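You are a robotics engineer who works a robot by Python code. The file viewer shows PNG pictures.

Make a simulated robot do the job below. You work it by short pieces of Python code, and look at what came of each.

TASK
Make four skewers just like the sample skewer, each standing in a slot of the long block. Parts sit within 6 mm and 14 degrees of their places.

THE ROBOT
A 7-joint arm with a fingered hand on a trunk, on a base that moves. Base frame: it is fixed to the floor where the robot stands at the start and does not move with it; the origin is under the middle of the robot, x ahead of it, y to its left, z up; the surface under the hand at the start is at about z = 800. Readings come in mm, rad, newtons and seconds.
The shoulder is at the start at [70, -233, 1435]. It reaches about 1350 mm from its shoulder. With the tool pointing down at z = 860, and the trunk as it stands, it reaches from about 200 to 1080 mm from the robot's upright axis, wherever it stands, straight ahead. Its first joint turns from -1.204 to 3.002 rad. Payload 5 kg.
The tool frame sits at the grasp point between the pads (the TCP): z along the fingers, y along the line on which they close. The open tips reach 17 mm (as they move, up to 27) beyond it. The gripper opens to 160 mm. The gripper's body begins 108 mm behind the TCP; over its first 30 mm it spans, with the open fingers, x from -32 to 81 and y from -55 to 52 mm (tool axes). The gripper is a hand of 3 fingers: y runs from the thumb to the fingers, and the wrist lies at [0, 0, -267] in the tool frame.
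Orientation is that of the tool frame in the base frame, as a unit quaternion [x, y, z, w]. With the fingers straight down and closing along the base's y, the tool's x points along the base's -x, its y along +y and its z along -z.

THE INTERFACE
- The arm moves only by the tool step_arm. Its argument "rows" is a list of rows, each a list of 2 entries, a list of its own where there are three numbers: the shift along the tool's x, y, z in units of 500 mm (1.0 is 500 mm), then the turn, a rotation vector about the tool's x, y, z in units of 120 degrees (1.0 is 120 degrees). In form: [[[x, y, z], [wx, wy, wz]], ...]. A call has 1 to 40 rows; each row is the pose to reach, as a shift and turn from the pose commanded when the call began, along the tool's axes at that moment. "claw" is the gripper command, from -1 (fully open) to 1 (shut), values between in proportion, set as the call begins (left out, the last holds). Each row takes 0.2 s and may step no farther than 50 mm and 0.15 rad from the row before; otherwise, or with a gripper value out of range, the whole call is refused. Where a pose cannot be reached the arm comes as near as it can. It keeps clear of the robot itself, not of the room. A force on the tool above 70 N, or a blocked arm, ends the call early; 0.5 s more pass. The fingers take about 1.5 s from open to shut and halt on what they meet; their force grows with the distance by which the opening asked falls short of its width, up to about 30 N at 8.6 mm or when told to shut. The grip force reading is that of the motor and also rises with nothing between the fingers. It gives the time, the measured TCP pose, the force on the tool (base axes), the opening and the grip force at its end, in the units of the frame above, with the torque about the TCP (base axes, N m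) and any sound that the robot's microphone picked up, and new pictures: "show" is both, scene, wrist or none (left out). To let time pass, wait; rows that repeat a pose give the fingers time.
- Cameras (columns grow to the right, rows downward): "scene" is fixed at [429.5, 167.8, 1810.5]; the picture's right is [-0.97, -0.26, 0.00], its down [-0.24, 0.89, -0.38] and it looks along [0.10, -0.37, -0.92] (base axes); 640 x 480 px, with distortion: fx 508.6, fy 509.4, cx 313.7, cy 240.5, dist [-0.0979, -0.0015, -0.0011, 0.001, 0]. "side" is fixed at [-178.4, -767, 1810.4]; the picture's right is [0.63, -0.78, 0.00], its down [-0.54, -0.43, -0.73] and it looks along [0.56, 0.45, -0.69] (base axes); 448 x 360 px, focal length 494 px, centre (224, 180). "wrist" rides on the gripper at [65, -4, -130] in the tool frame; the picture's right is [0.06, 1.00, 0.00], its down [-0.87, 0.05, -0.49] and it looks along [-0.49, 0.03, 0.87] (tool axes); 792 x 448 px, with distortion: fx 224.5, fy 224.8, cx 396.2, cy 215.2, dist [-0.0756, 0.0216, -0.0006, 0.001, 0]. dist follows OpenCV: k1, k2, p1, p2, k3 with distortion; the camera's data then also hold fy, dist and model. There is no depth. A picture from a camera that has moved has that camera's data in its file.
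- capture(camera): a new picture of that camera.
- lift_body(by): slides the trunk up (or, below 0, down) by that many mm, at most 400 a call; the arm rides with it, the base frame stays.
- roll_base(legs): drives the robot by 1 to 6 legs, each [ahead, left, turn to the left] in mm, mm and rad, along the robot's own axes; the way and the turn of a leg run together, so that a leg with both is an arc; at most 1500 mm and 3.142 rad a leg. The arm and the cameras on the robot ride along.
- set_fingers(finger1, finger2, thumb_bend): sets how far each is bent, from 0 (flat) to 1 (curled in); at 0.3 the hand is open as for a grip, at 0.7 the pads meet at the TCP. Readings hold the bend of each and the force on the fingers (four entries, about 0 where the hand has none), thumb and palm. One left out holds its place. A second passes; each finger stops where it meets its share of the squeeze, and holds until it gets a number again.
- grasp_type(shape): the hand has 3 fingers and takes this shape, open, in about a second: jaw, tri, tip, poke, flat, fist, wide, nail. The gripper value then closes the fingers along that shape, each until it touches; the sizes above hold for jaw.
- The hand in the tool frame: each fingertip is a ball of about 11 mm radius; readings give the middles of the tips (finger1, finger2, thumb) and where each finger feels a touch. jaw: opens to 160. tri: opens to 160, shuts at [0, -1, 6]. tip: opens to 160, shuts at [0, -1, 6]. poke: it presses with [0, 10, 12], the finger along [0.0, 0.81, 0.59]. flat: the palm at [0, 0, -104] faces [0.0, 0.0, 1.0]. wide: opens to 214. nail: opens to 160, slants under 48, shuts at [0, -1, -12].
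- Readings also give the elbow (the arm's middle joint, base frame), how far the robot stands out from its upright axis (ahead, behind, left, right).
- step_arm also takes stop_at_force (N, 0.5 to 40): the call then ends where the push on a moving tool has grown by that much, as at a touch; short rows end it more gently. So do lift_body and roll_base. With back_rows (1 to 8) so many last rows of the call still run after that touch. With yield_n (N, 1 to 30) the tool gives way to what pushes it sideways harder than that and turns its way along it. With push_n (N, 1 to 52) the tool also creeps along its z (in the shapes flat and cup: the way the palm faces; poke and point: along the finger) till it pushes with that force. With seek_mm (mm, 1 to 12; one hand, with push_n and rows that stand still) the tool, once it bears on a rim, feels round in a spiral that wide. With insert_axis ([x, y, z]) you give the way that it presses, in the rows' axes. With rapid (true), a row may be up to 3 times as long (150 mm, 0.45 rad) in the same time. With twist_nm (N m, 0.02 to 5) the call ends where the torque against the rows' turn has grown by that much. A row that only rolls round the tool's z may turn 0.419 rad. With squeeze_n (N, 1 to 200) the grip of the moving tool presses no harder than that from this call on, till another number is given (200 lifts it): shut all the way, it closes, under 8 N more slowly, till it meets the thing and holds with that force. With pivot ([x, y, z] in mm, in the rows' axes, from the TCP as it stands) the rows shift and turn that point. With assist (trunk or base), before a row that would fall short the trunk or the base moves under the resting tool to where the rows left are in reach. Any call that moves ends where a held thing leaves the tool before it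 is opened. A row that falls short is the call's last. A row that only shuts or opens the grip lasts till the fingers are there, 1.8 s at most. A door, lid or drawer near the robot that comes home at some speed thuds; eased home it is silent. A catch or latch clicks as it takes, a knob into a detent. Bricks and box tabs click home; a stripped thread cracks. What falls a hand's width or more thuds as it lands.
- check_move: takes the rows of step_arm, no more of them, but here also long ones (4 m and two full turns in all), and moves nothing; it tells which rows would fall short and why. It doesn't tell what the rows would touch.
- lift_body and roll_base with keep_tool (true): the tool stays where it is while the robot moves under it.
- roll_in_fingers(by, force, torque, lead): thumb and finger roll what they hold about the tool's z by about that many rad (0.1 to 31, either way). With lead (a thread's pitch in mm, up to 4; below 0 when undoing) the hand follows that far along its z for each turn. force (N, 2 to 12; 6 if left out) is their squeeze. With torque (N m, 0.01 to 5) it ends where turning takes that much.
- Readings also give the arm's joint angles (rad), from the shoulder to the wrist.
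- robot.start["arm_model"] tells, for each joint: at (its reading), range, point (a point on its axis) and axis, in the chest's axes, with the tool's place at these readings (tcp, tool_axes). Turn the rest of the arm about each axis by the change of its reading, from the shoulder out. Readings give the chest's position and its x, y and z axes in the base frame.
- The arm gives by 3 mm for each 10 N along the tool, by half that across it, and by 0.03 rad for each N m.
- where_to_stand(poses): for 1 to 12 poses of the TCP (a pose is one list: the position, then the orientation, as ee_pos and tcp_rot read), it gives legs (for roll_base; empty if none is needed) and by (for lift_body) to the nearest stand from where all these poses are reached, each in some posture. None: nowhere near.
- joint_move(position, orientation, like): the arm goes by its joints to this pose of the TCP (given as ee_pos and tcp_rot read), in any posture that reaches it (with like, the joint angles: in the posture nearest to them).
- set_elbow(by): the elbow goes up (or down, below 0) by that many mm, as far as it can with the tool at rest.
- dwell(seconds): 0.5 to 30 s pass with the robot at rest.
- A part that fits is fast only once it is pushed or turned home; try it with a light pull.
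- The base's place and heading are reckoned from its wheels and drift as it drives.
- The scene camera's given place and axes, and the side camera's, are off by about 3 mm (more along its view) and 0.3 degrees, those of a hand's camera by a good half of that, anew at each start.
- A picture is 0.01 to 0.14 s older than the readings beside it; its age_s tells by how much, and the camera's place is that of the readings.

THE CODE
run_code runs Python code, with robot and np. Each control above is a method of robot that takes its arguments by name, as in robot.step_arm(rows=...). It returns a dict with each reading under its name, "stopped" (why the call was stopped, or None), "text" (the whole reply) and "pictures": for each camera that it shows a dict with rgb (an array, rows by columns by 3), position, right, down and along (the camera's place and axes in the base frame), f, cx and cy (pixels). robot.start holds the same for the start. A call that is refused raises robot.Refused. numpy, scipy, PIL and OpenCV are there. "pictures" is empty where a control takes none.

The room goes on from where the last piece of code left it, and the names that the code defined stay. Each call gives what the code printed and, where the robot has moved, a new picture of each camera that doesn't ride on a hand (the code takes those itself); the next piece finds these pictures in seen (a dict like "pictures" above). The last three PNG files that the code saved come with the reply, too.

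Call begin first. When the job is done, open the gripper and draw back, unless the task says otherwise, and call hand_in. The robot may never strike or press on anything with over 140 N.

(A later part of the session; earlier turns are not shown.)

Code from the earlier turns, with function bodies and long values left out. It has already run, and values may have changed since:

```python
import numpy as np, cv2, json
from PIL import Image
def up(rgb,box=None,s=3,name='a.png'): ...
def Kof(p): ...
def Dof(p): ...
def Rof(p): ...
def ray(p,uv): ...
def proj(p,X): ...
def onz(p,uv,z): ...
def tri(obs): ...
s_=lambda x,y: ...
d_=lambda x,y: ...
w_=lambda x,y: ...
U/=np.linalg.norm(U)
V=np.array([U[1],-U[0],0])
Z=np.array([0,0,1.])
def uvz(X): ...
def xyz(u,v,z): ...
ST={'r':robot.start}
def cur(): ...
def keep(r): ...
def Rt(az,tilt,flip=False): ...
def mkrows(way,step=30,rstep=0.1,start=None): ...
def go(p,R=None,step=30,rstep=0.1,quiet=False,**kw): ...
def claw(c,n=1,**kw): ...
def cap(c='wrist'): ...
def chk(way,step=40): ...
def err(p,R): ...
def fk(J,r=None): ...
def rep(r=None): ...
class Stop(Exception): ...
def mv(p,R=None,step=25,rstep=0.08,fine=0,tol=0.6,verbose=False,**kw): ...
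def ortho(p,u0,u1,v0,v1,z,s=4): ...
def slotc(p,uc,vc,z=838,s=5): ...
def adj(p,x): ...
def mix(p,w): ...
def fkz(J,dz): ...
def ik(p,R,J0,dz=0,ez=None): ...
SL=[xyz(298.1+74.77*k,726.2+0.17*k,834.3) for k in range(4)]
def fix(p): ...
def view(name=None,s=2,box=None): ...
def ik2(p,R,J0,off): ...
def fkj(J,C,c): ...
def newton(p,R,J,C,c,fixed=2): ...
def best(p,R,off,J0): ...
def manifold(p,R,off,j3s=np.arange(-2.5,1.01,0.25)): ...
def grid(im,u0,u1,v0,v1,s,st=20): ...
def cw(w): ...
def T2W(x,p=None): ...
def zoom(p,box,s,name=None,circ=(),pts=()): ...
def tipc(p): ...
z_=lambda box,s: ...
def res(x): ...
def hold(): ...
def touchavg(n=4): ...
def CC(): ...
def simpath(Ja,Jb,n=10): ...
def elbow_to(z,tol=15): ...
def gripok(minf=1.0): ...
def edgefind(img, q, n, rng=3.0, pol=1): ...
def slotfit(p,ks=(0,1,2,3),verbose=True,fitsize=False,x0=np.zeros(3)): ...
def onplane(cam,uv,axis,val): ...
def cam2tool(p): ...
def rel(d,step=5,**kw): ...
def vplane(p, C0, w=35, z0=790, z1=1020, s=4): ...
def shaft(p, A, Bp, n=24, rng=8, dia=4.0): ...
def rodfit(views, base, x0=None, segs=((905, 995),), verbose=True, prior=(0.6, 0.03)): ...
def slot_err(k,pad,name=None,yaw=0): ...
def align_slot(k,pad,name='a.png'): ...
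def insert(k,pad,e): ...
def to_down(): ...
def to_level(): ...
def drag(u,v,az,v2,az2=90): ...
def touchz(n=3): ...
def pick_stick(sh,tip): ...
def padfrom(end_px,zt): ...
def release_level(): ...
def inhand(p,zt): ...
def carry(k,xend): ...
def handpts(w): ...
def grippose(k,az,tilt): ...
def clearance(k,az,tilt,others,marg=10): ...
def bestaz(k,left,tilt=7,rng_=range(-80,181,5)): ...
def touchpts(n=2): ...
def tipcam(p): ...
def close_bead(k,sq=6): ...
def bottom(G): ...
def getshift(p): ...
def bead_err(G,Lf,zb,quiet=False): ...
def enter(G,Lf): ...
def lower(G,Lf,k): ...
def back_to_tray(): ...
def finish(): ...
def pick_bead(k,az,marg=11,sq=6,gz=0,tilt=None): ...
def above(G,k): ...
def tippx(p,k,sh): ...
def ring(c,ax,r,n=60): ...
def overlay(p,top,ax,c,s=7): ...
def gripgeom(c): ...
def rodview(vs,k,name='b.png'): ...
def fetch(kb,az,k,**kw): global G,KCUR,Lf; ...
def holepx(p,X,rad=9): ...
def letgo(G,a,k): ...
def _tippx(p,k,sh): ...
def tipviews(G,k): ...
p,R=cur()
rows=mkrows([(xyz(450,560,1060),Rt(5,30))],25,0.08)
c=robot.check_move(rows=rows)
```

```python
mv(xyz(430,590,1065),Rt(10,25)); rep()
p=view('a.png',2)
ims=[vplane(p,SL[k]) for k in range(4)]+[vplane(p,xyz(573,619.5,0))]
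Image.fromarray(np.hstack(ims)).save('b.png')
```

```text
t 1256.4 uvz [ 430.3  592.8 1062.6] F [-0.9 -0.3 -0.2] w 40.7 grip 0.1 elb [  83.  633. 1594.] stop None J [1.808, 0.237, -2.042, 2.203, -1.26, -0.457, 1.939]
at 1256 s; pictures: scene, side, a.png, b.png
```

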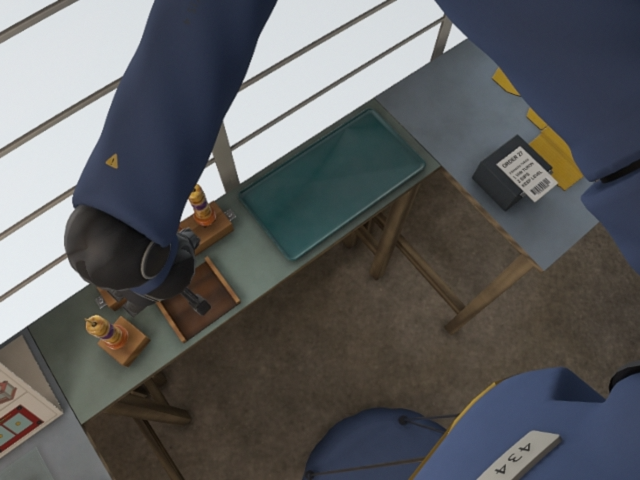

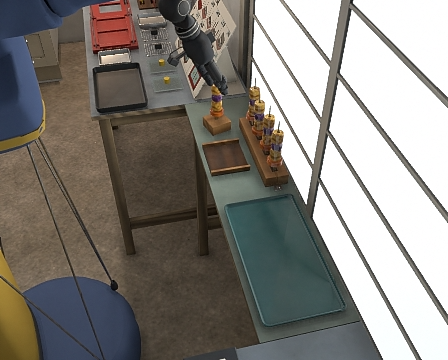

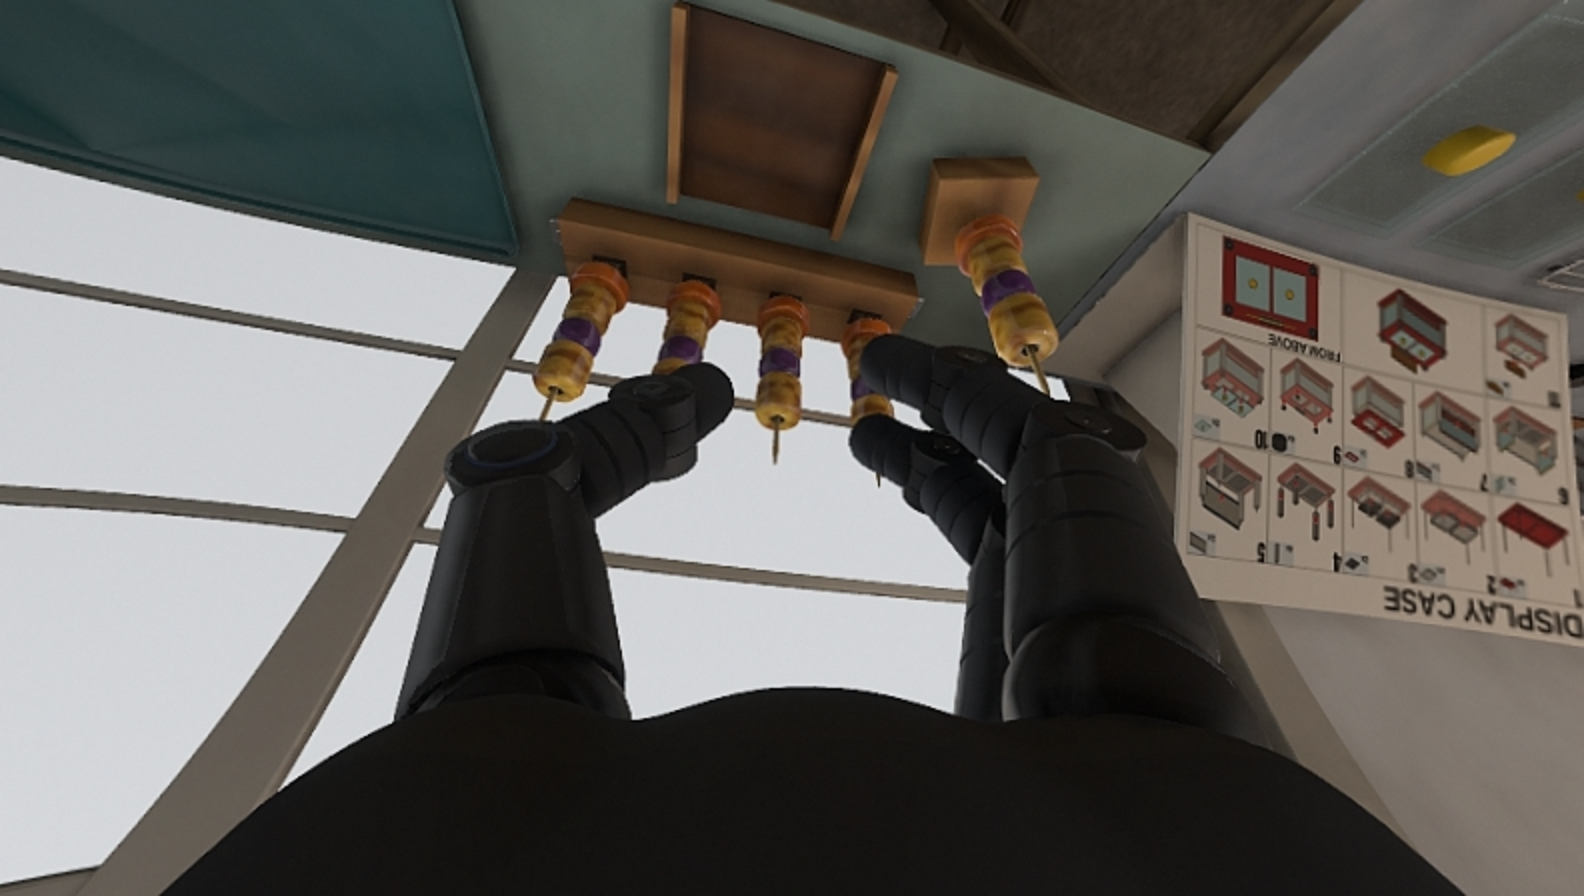

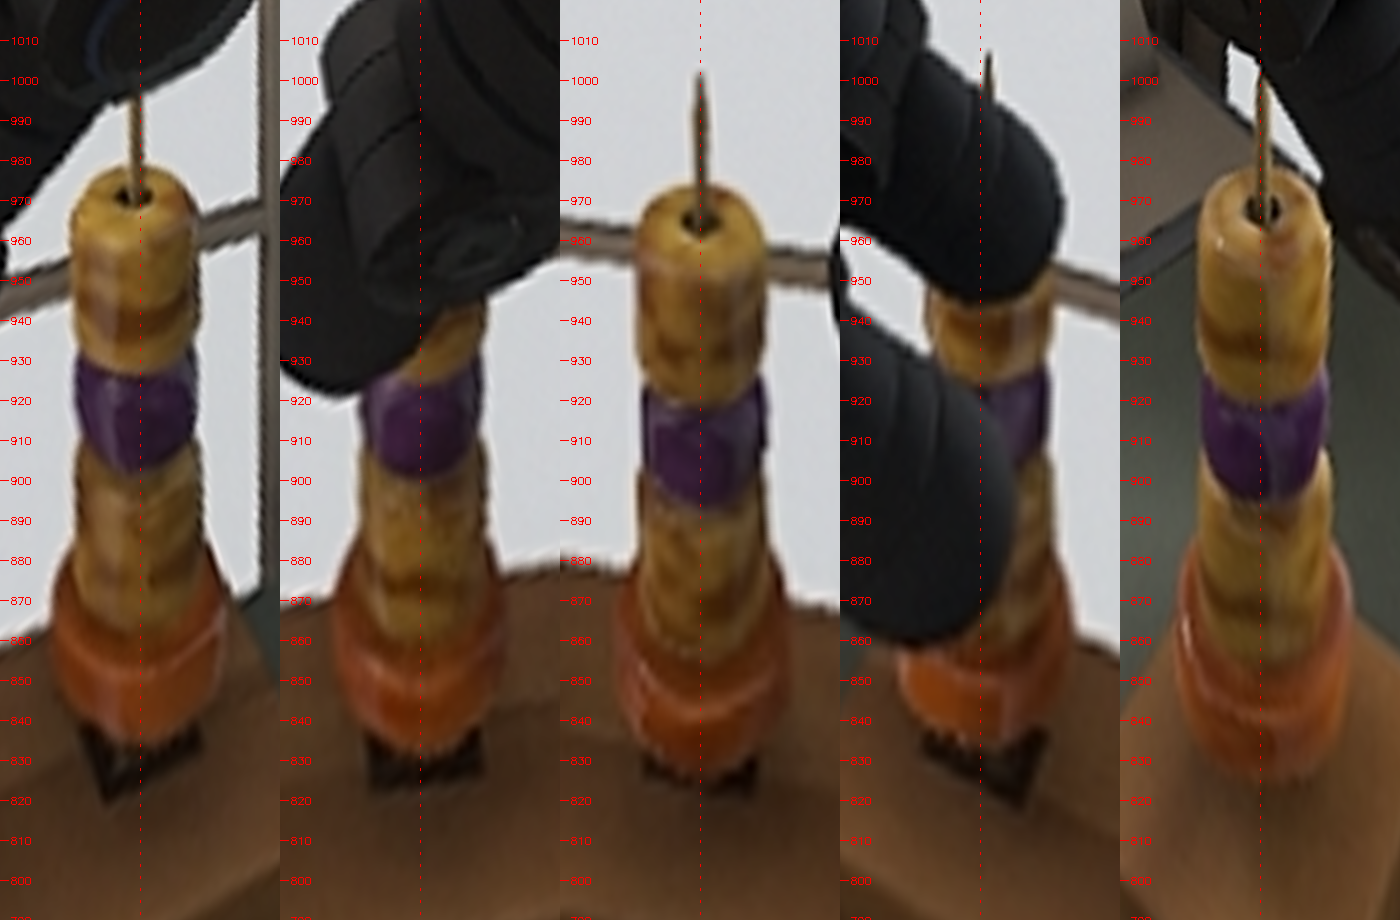

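```python
mv(xyz(410,590,1075),Rt(5,25))
claw(-1,3)
PV=[]
for u in (335,485):
    mv(xyz(u,600,1070),Rt(5,25)); claw(-1,2); PV.append(view())
rep()
ims=[vplane(PV[0],SL[0]),vplane(PV[0],SL[1]),vplane(PV[1],SL[2]),vplane(PV[1],SL[3]),vplane(PV[1],xyz(573,619.5,0))]
Image.fromarray(np.hstack(ims)).save('b.png')
Image.fromarray(np.vstack([np.rot90(q['rgb'],2)[130:,100:700] for q in PV])).resize((1200,1272),Image.BICUBIC).save('a.png')
```

```text
t 1264.5 uvz [ 483.9  600.9 1068.6] F [ 0.7 -1.3 -1. ] w 159.0 grip 0.0 elb [ 158.  621. 1620.] stop None J [1.848, 0.108, -2.063, 2.096, -1.241, -0.372, 2.056]
at 1264 s; pictures: scene, side, b.png, a.png
```

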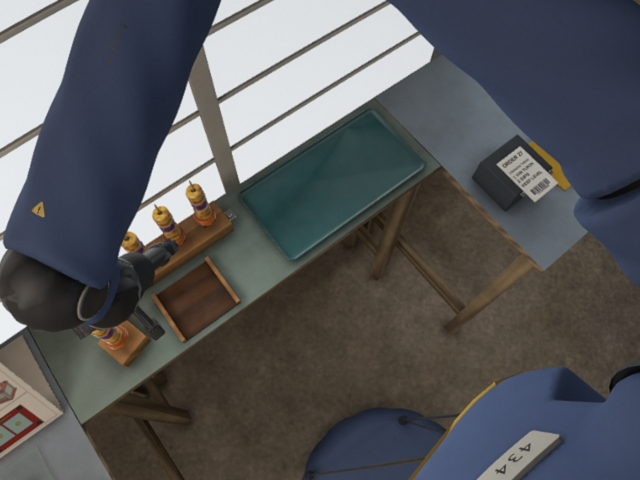

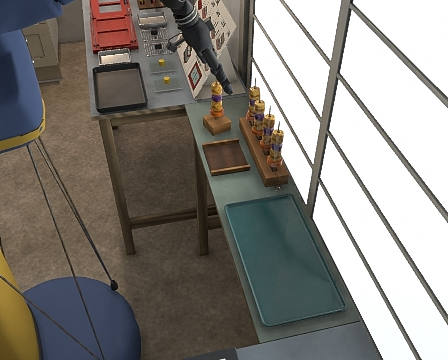

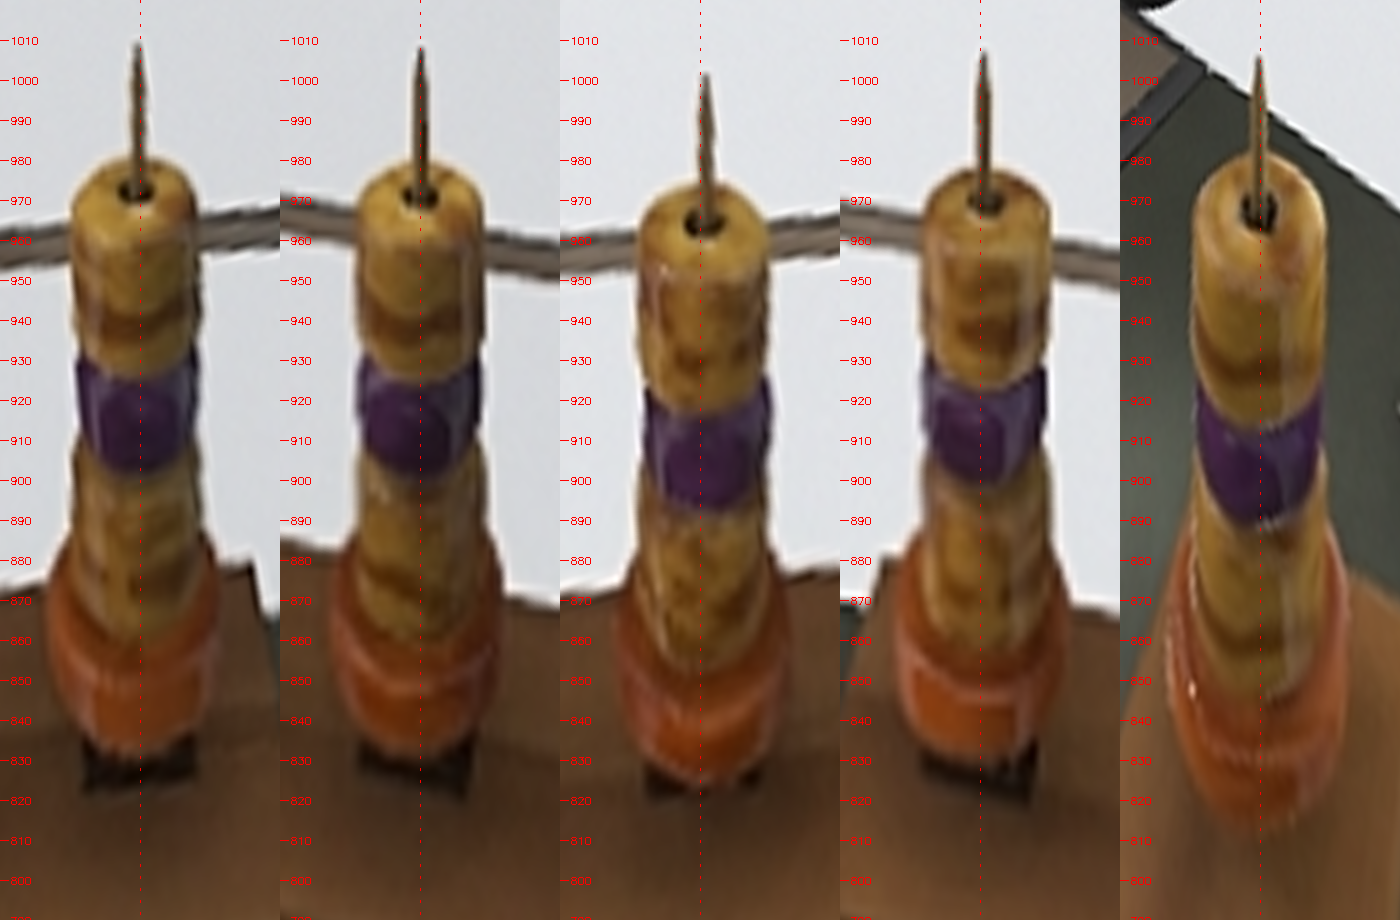

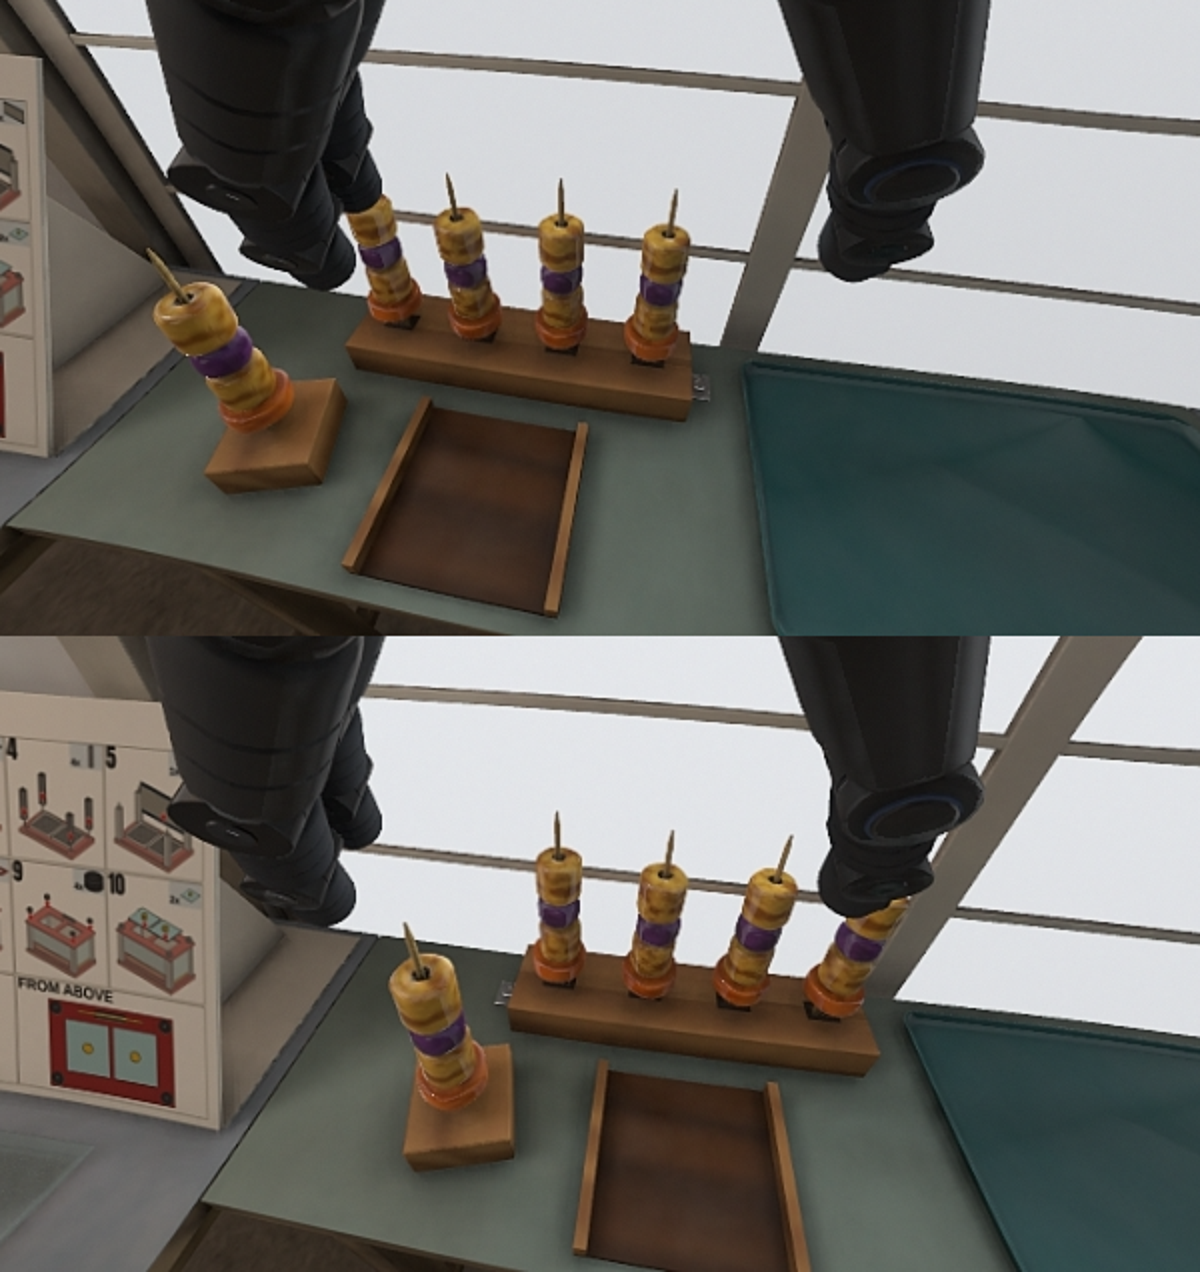

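```python
mv(xyz(410,620,1080),Rt(20,18)); claw(-1,2); PV.append(view())
mv(xyz(330,640,1080),Rt(38,15)); claw(-1,2); PV.append(view())
rep()
tg=[SL[k] for k in range(4)]+[xyz(573,619.5,0)]
rowsim=[np.hstack([vplane(q,C,w=25,z0=940,z1=1020,s=5) for C in tg]) for q in PV]
Image.fromarray(np.vstack(rowsim)).save('b.png')
print([uvz(s) for s in SL] if not isinstance(SL,dict) else {k:uvz(s) for k,s in SL.items()})
print([uvz(q['position']) for q in PV])
```

```text
t 1268.4 uvz [ 329.7  641.2 1079.3] F [ 0.1 -0.2 -0.3] w 159.0 grip 0.1 elb [-107.  591. 1618.] stop None J [1.89, 0.578, -2.117, 2.176, -0.99, -0.213, 1.035]
[array([298.1, 726.2, 834.3]), array([372.9, 726.4, 834.3]), array([447.6, 726.5, 834.3]), array([522.4, 726.7, 834.3])]
[array([ 322. ,  486.1, 1163.1]), array([ 470. ,  485. , 1161.2]), array([ 369.2,  521.8, 1186.9]), array([ 265.2,  565.8, 1190.8])]
at 1268 s; pictures: scene, side, b.png
```

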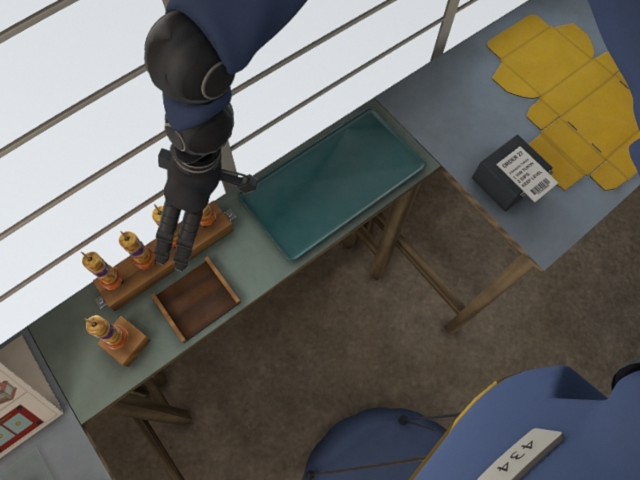

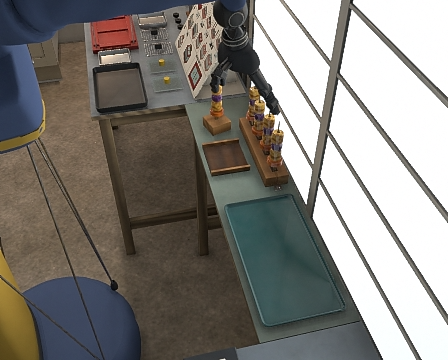

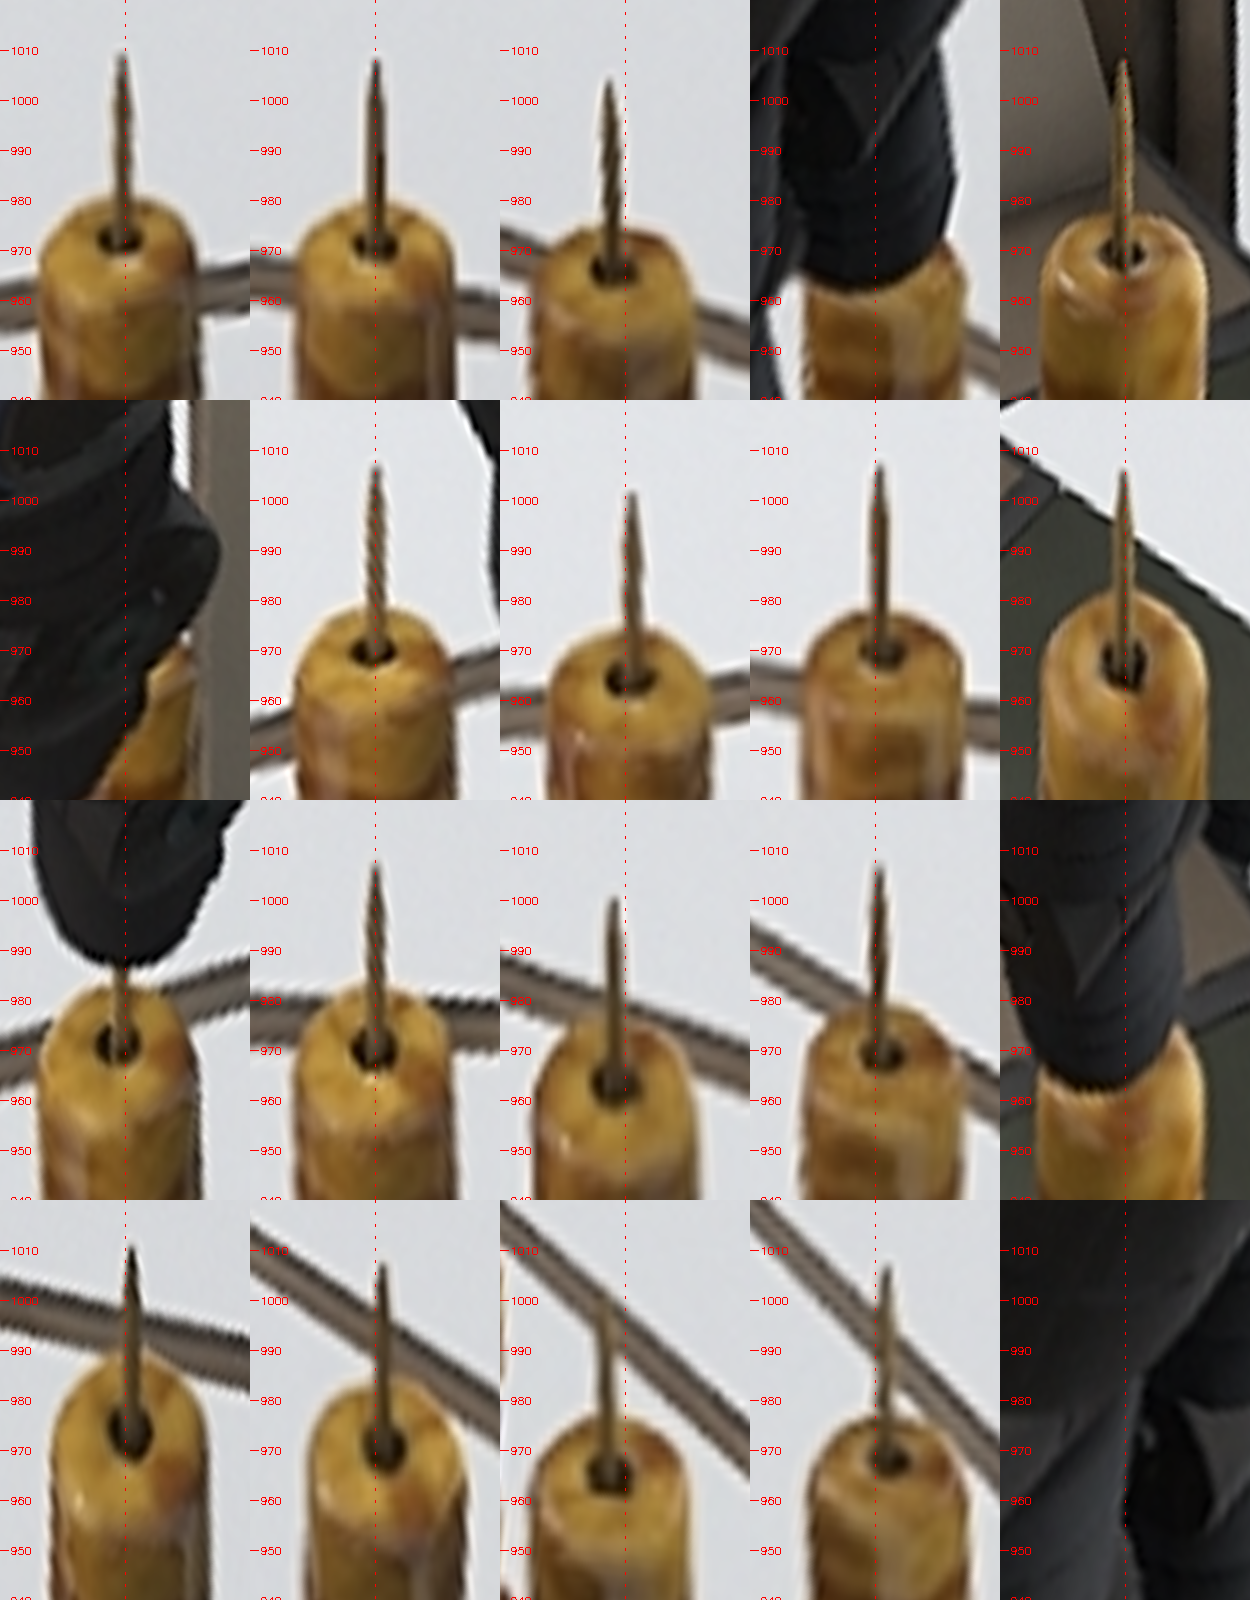

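```python
def vp_pt(q,C0,x,y,w=25,z1=1020,s=5):
    d=np.array(C0)-np.array(q['position']); d[2]=0; d/=np.linalg.norm(d); rt=np.cross(d,Z)
    return np.array([C0[0],C0[1],0])+(x/s-w)*rt+(z1-y/s)*Z
def tri_(obs,k):
    A=np.zeros((3,3));b=np.zeros(3)
    for (x,y) in obs:
        i=int(y//400); q=PV[i]; X=vp_pt(q,tg[k],x-250*k,y-400*i); c=np.array(q['position']); d=X-c; d/=np.linalg.norm(d)
        M=np.eye(3)-np.outer(d,d); A+=M; b+=M@c
    return uvz(np.linalg.solve(A,b))
T={0:[(122,52),(132,1245)],1:[(376,58),(377,464),(376,862),(382,1262)],2:[(609,78),(632,491),(614,897),(605,1290)],3:[(880,463),(880,863),(887,1264)],4:[(1123,58),(1123,468)]}
H={0:[(120,240),(117,1043),(130,1437)],1:[(374,243),(372,650),(373,1050),(384,1447)],2:[(613,270),(630,680),(616,1085),(609,1475)],3:[(882,653),(882,1055),(889,1461)],4:[(1122,254),(1123,665)]}
for k in range(5):
    t=tri_(T[k],k);h=tri_(H[k],k); print(k,'tip',t,'hole',h,'free',(t-h).round(1),'slot',uvz(tg[k]))
```

```text
0 tip [ 297.9  731.  1006.3] hole [298.3 730.1 968.2] free [-0.4  0.9 38.1] slot [298.1 726.2 834.3]
1 tip [ 372.5  727.4 1007. ] hole [373.  728.6 968.7] free [-0.5 -1.2 38.4] slot [372.9 726.4 834.3]
2 tip [ 447.1  720.  1006.5] hole [447.3 721.5 968.5] free [-0.2 -1.5 38. ] slot [447.6 726.5 834.3]
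3 tip [ 522.2  729.  1006.3] hole [521.8 729.3 967.4] free [ 0.4 -0.3 38.9] slot [522.4 726.7 834.3]
4 tip [ 572.1  618.1 1008.7] hole [571.9 617.8 970. ] free [ 0.2  0.3 38.7] slot [573.  619.5   0. ]
at 1268 s; pictures: none, as the robot has not moved
```

```python
mv(xyz(280,560,1130),Rt(38,10)); robot.dwell(seconds=2); claw(-1,1); rep()
view('a.png',2)
s=robot.capture(camera='scene'); sc=s['pictures']['scene']['rgb'] if 'pictures' in s else s['rgb']
s0=robot.start['pictures']['scene']['rgb']
Image.fromarray(sc[160:400,50:300]).resize((1000,960),Image.BICUBIC).save('b.png')
```

```text
t 1272.1 uvz [ 281.8  559.7 1129.8] F [-0.2  0.7 -0.4] w 159.0 grip 0.1 elb [-134.  564. 1663.] stop None J [2.011, 0.625, -2.101, 2.363, -1.08, -0.099, 1.175]
at 1272 s; pictures: scene, side, a.png, b.png
```

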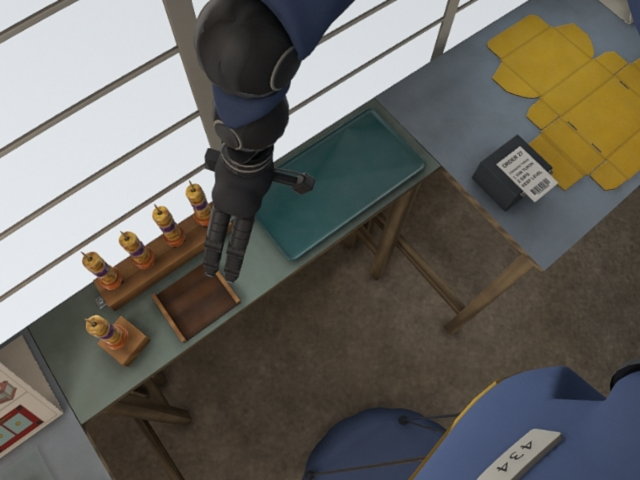

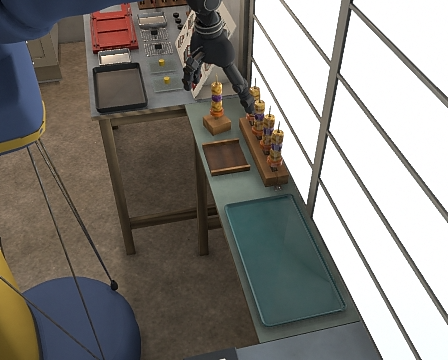

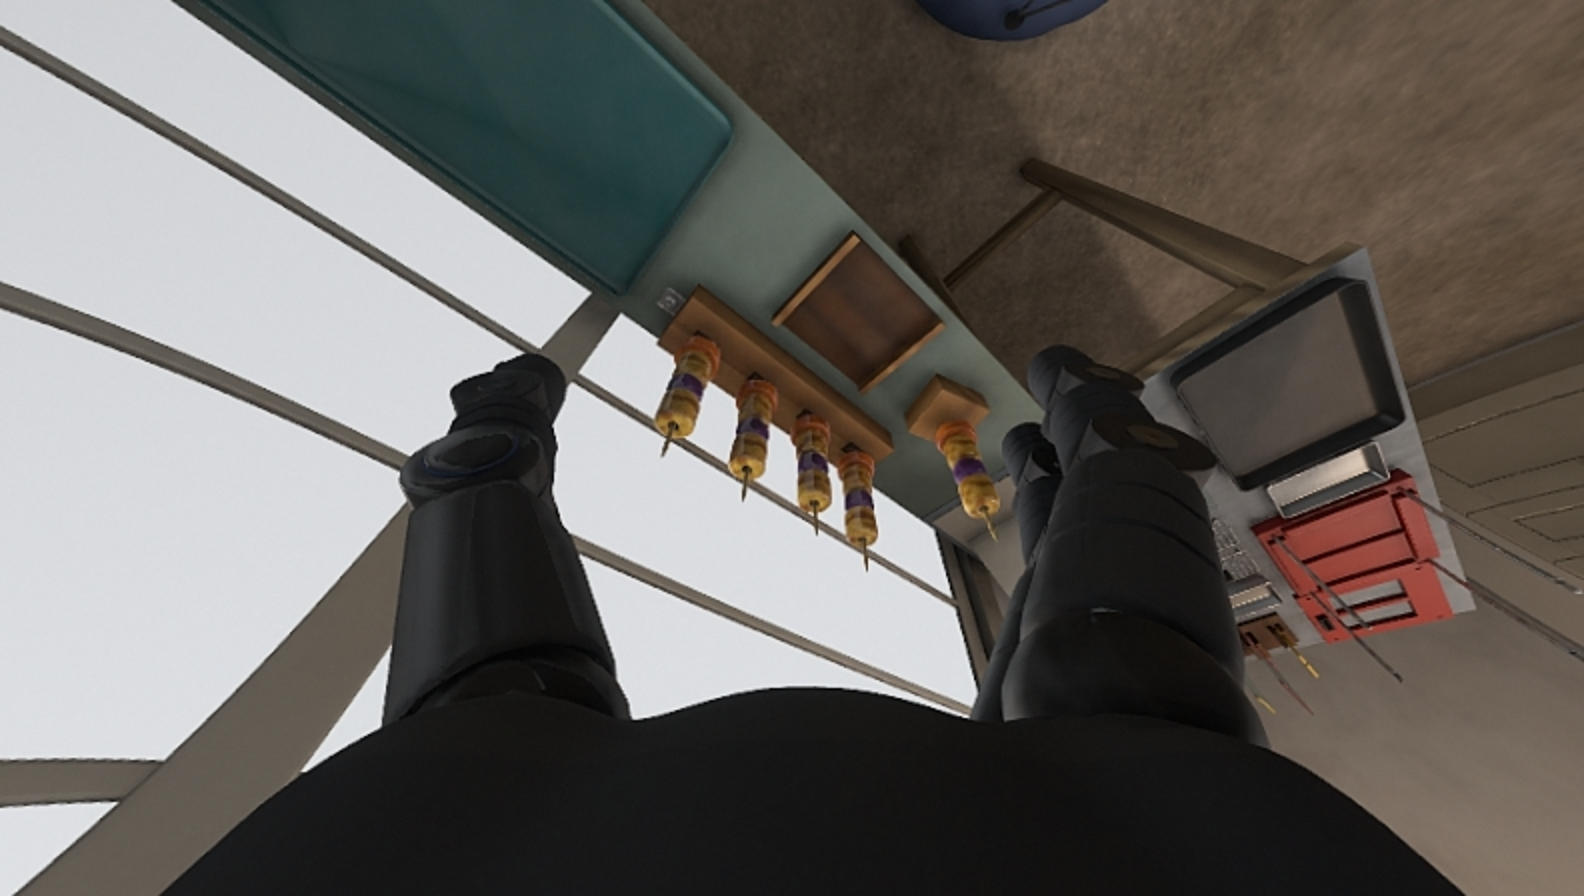

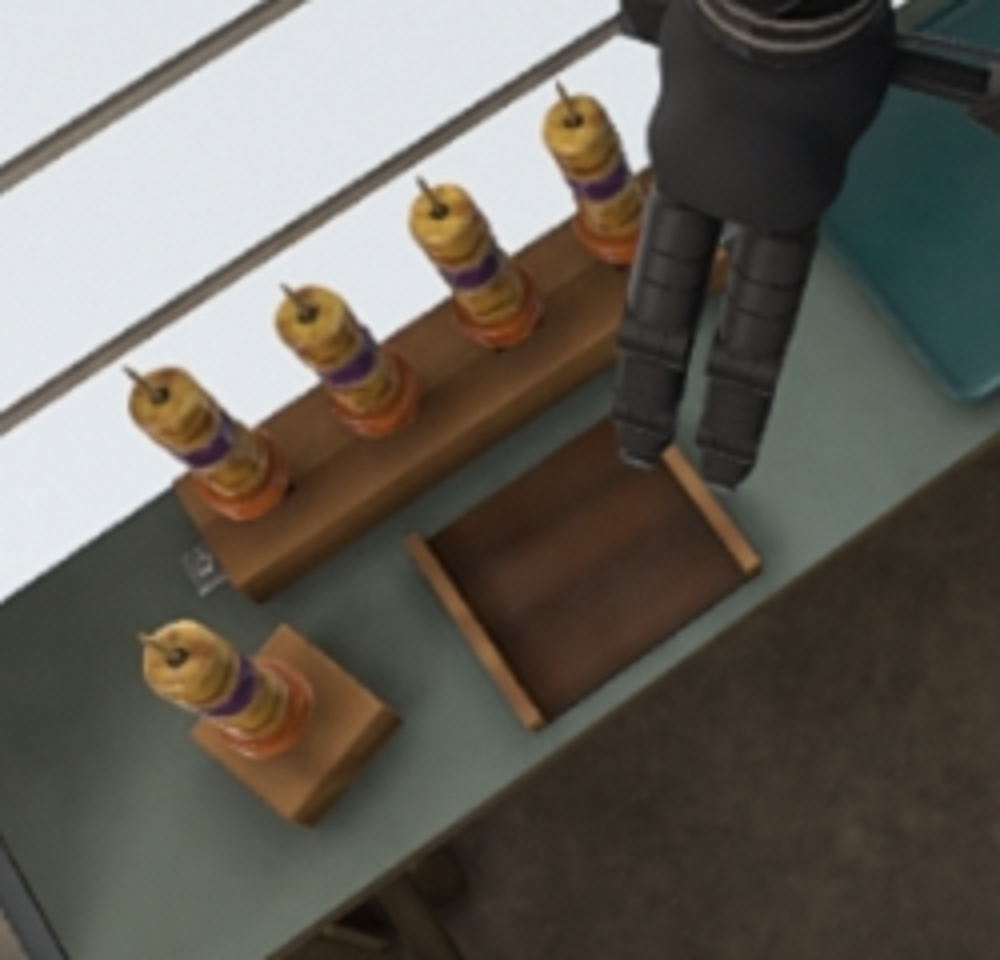

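Request:
hand_in()

```text
Handed in.
```

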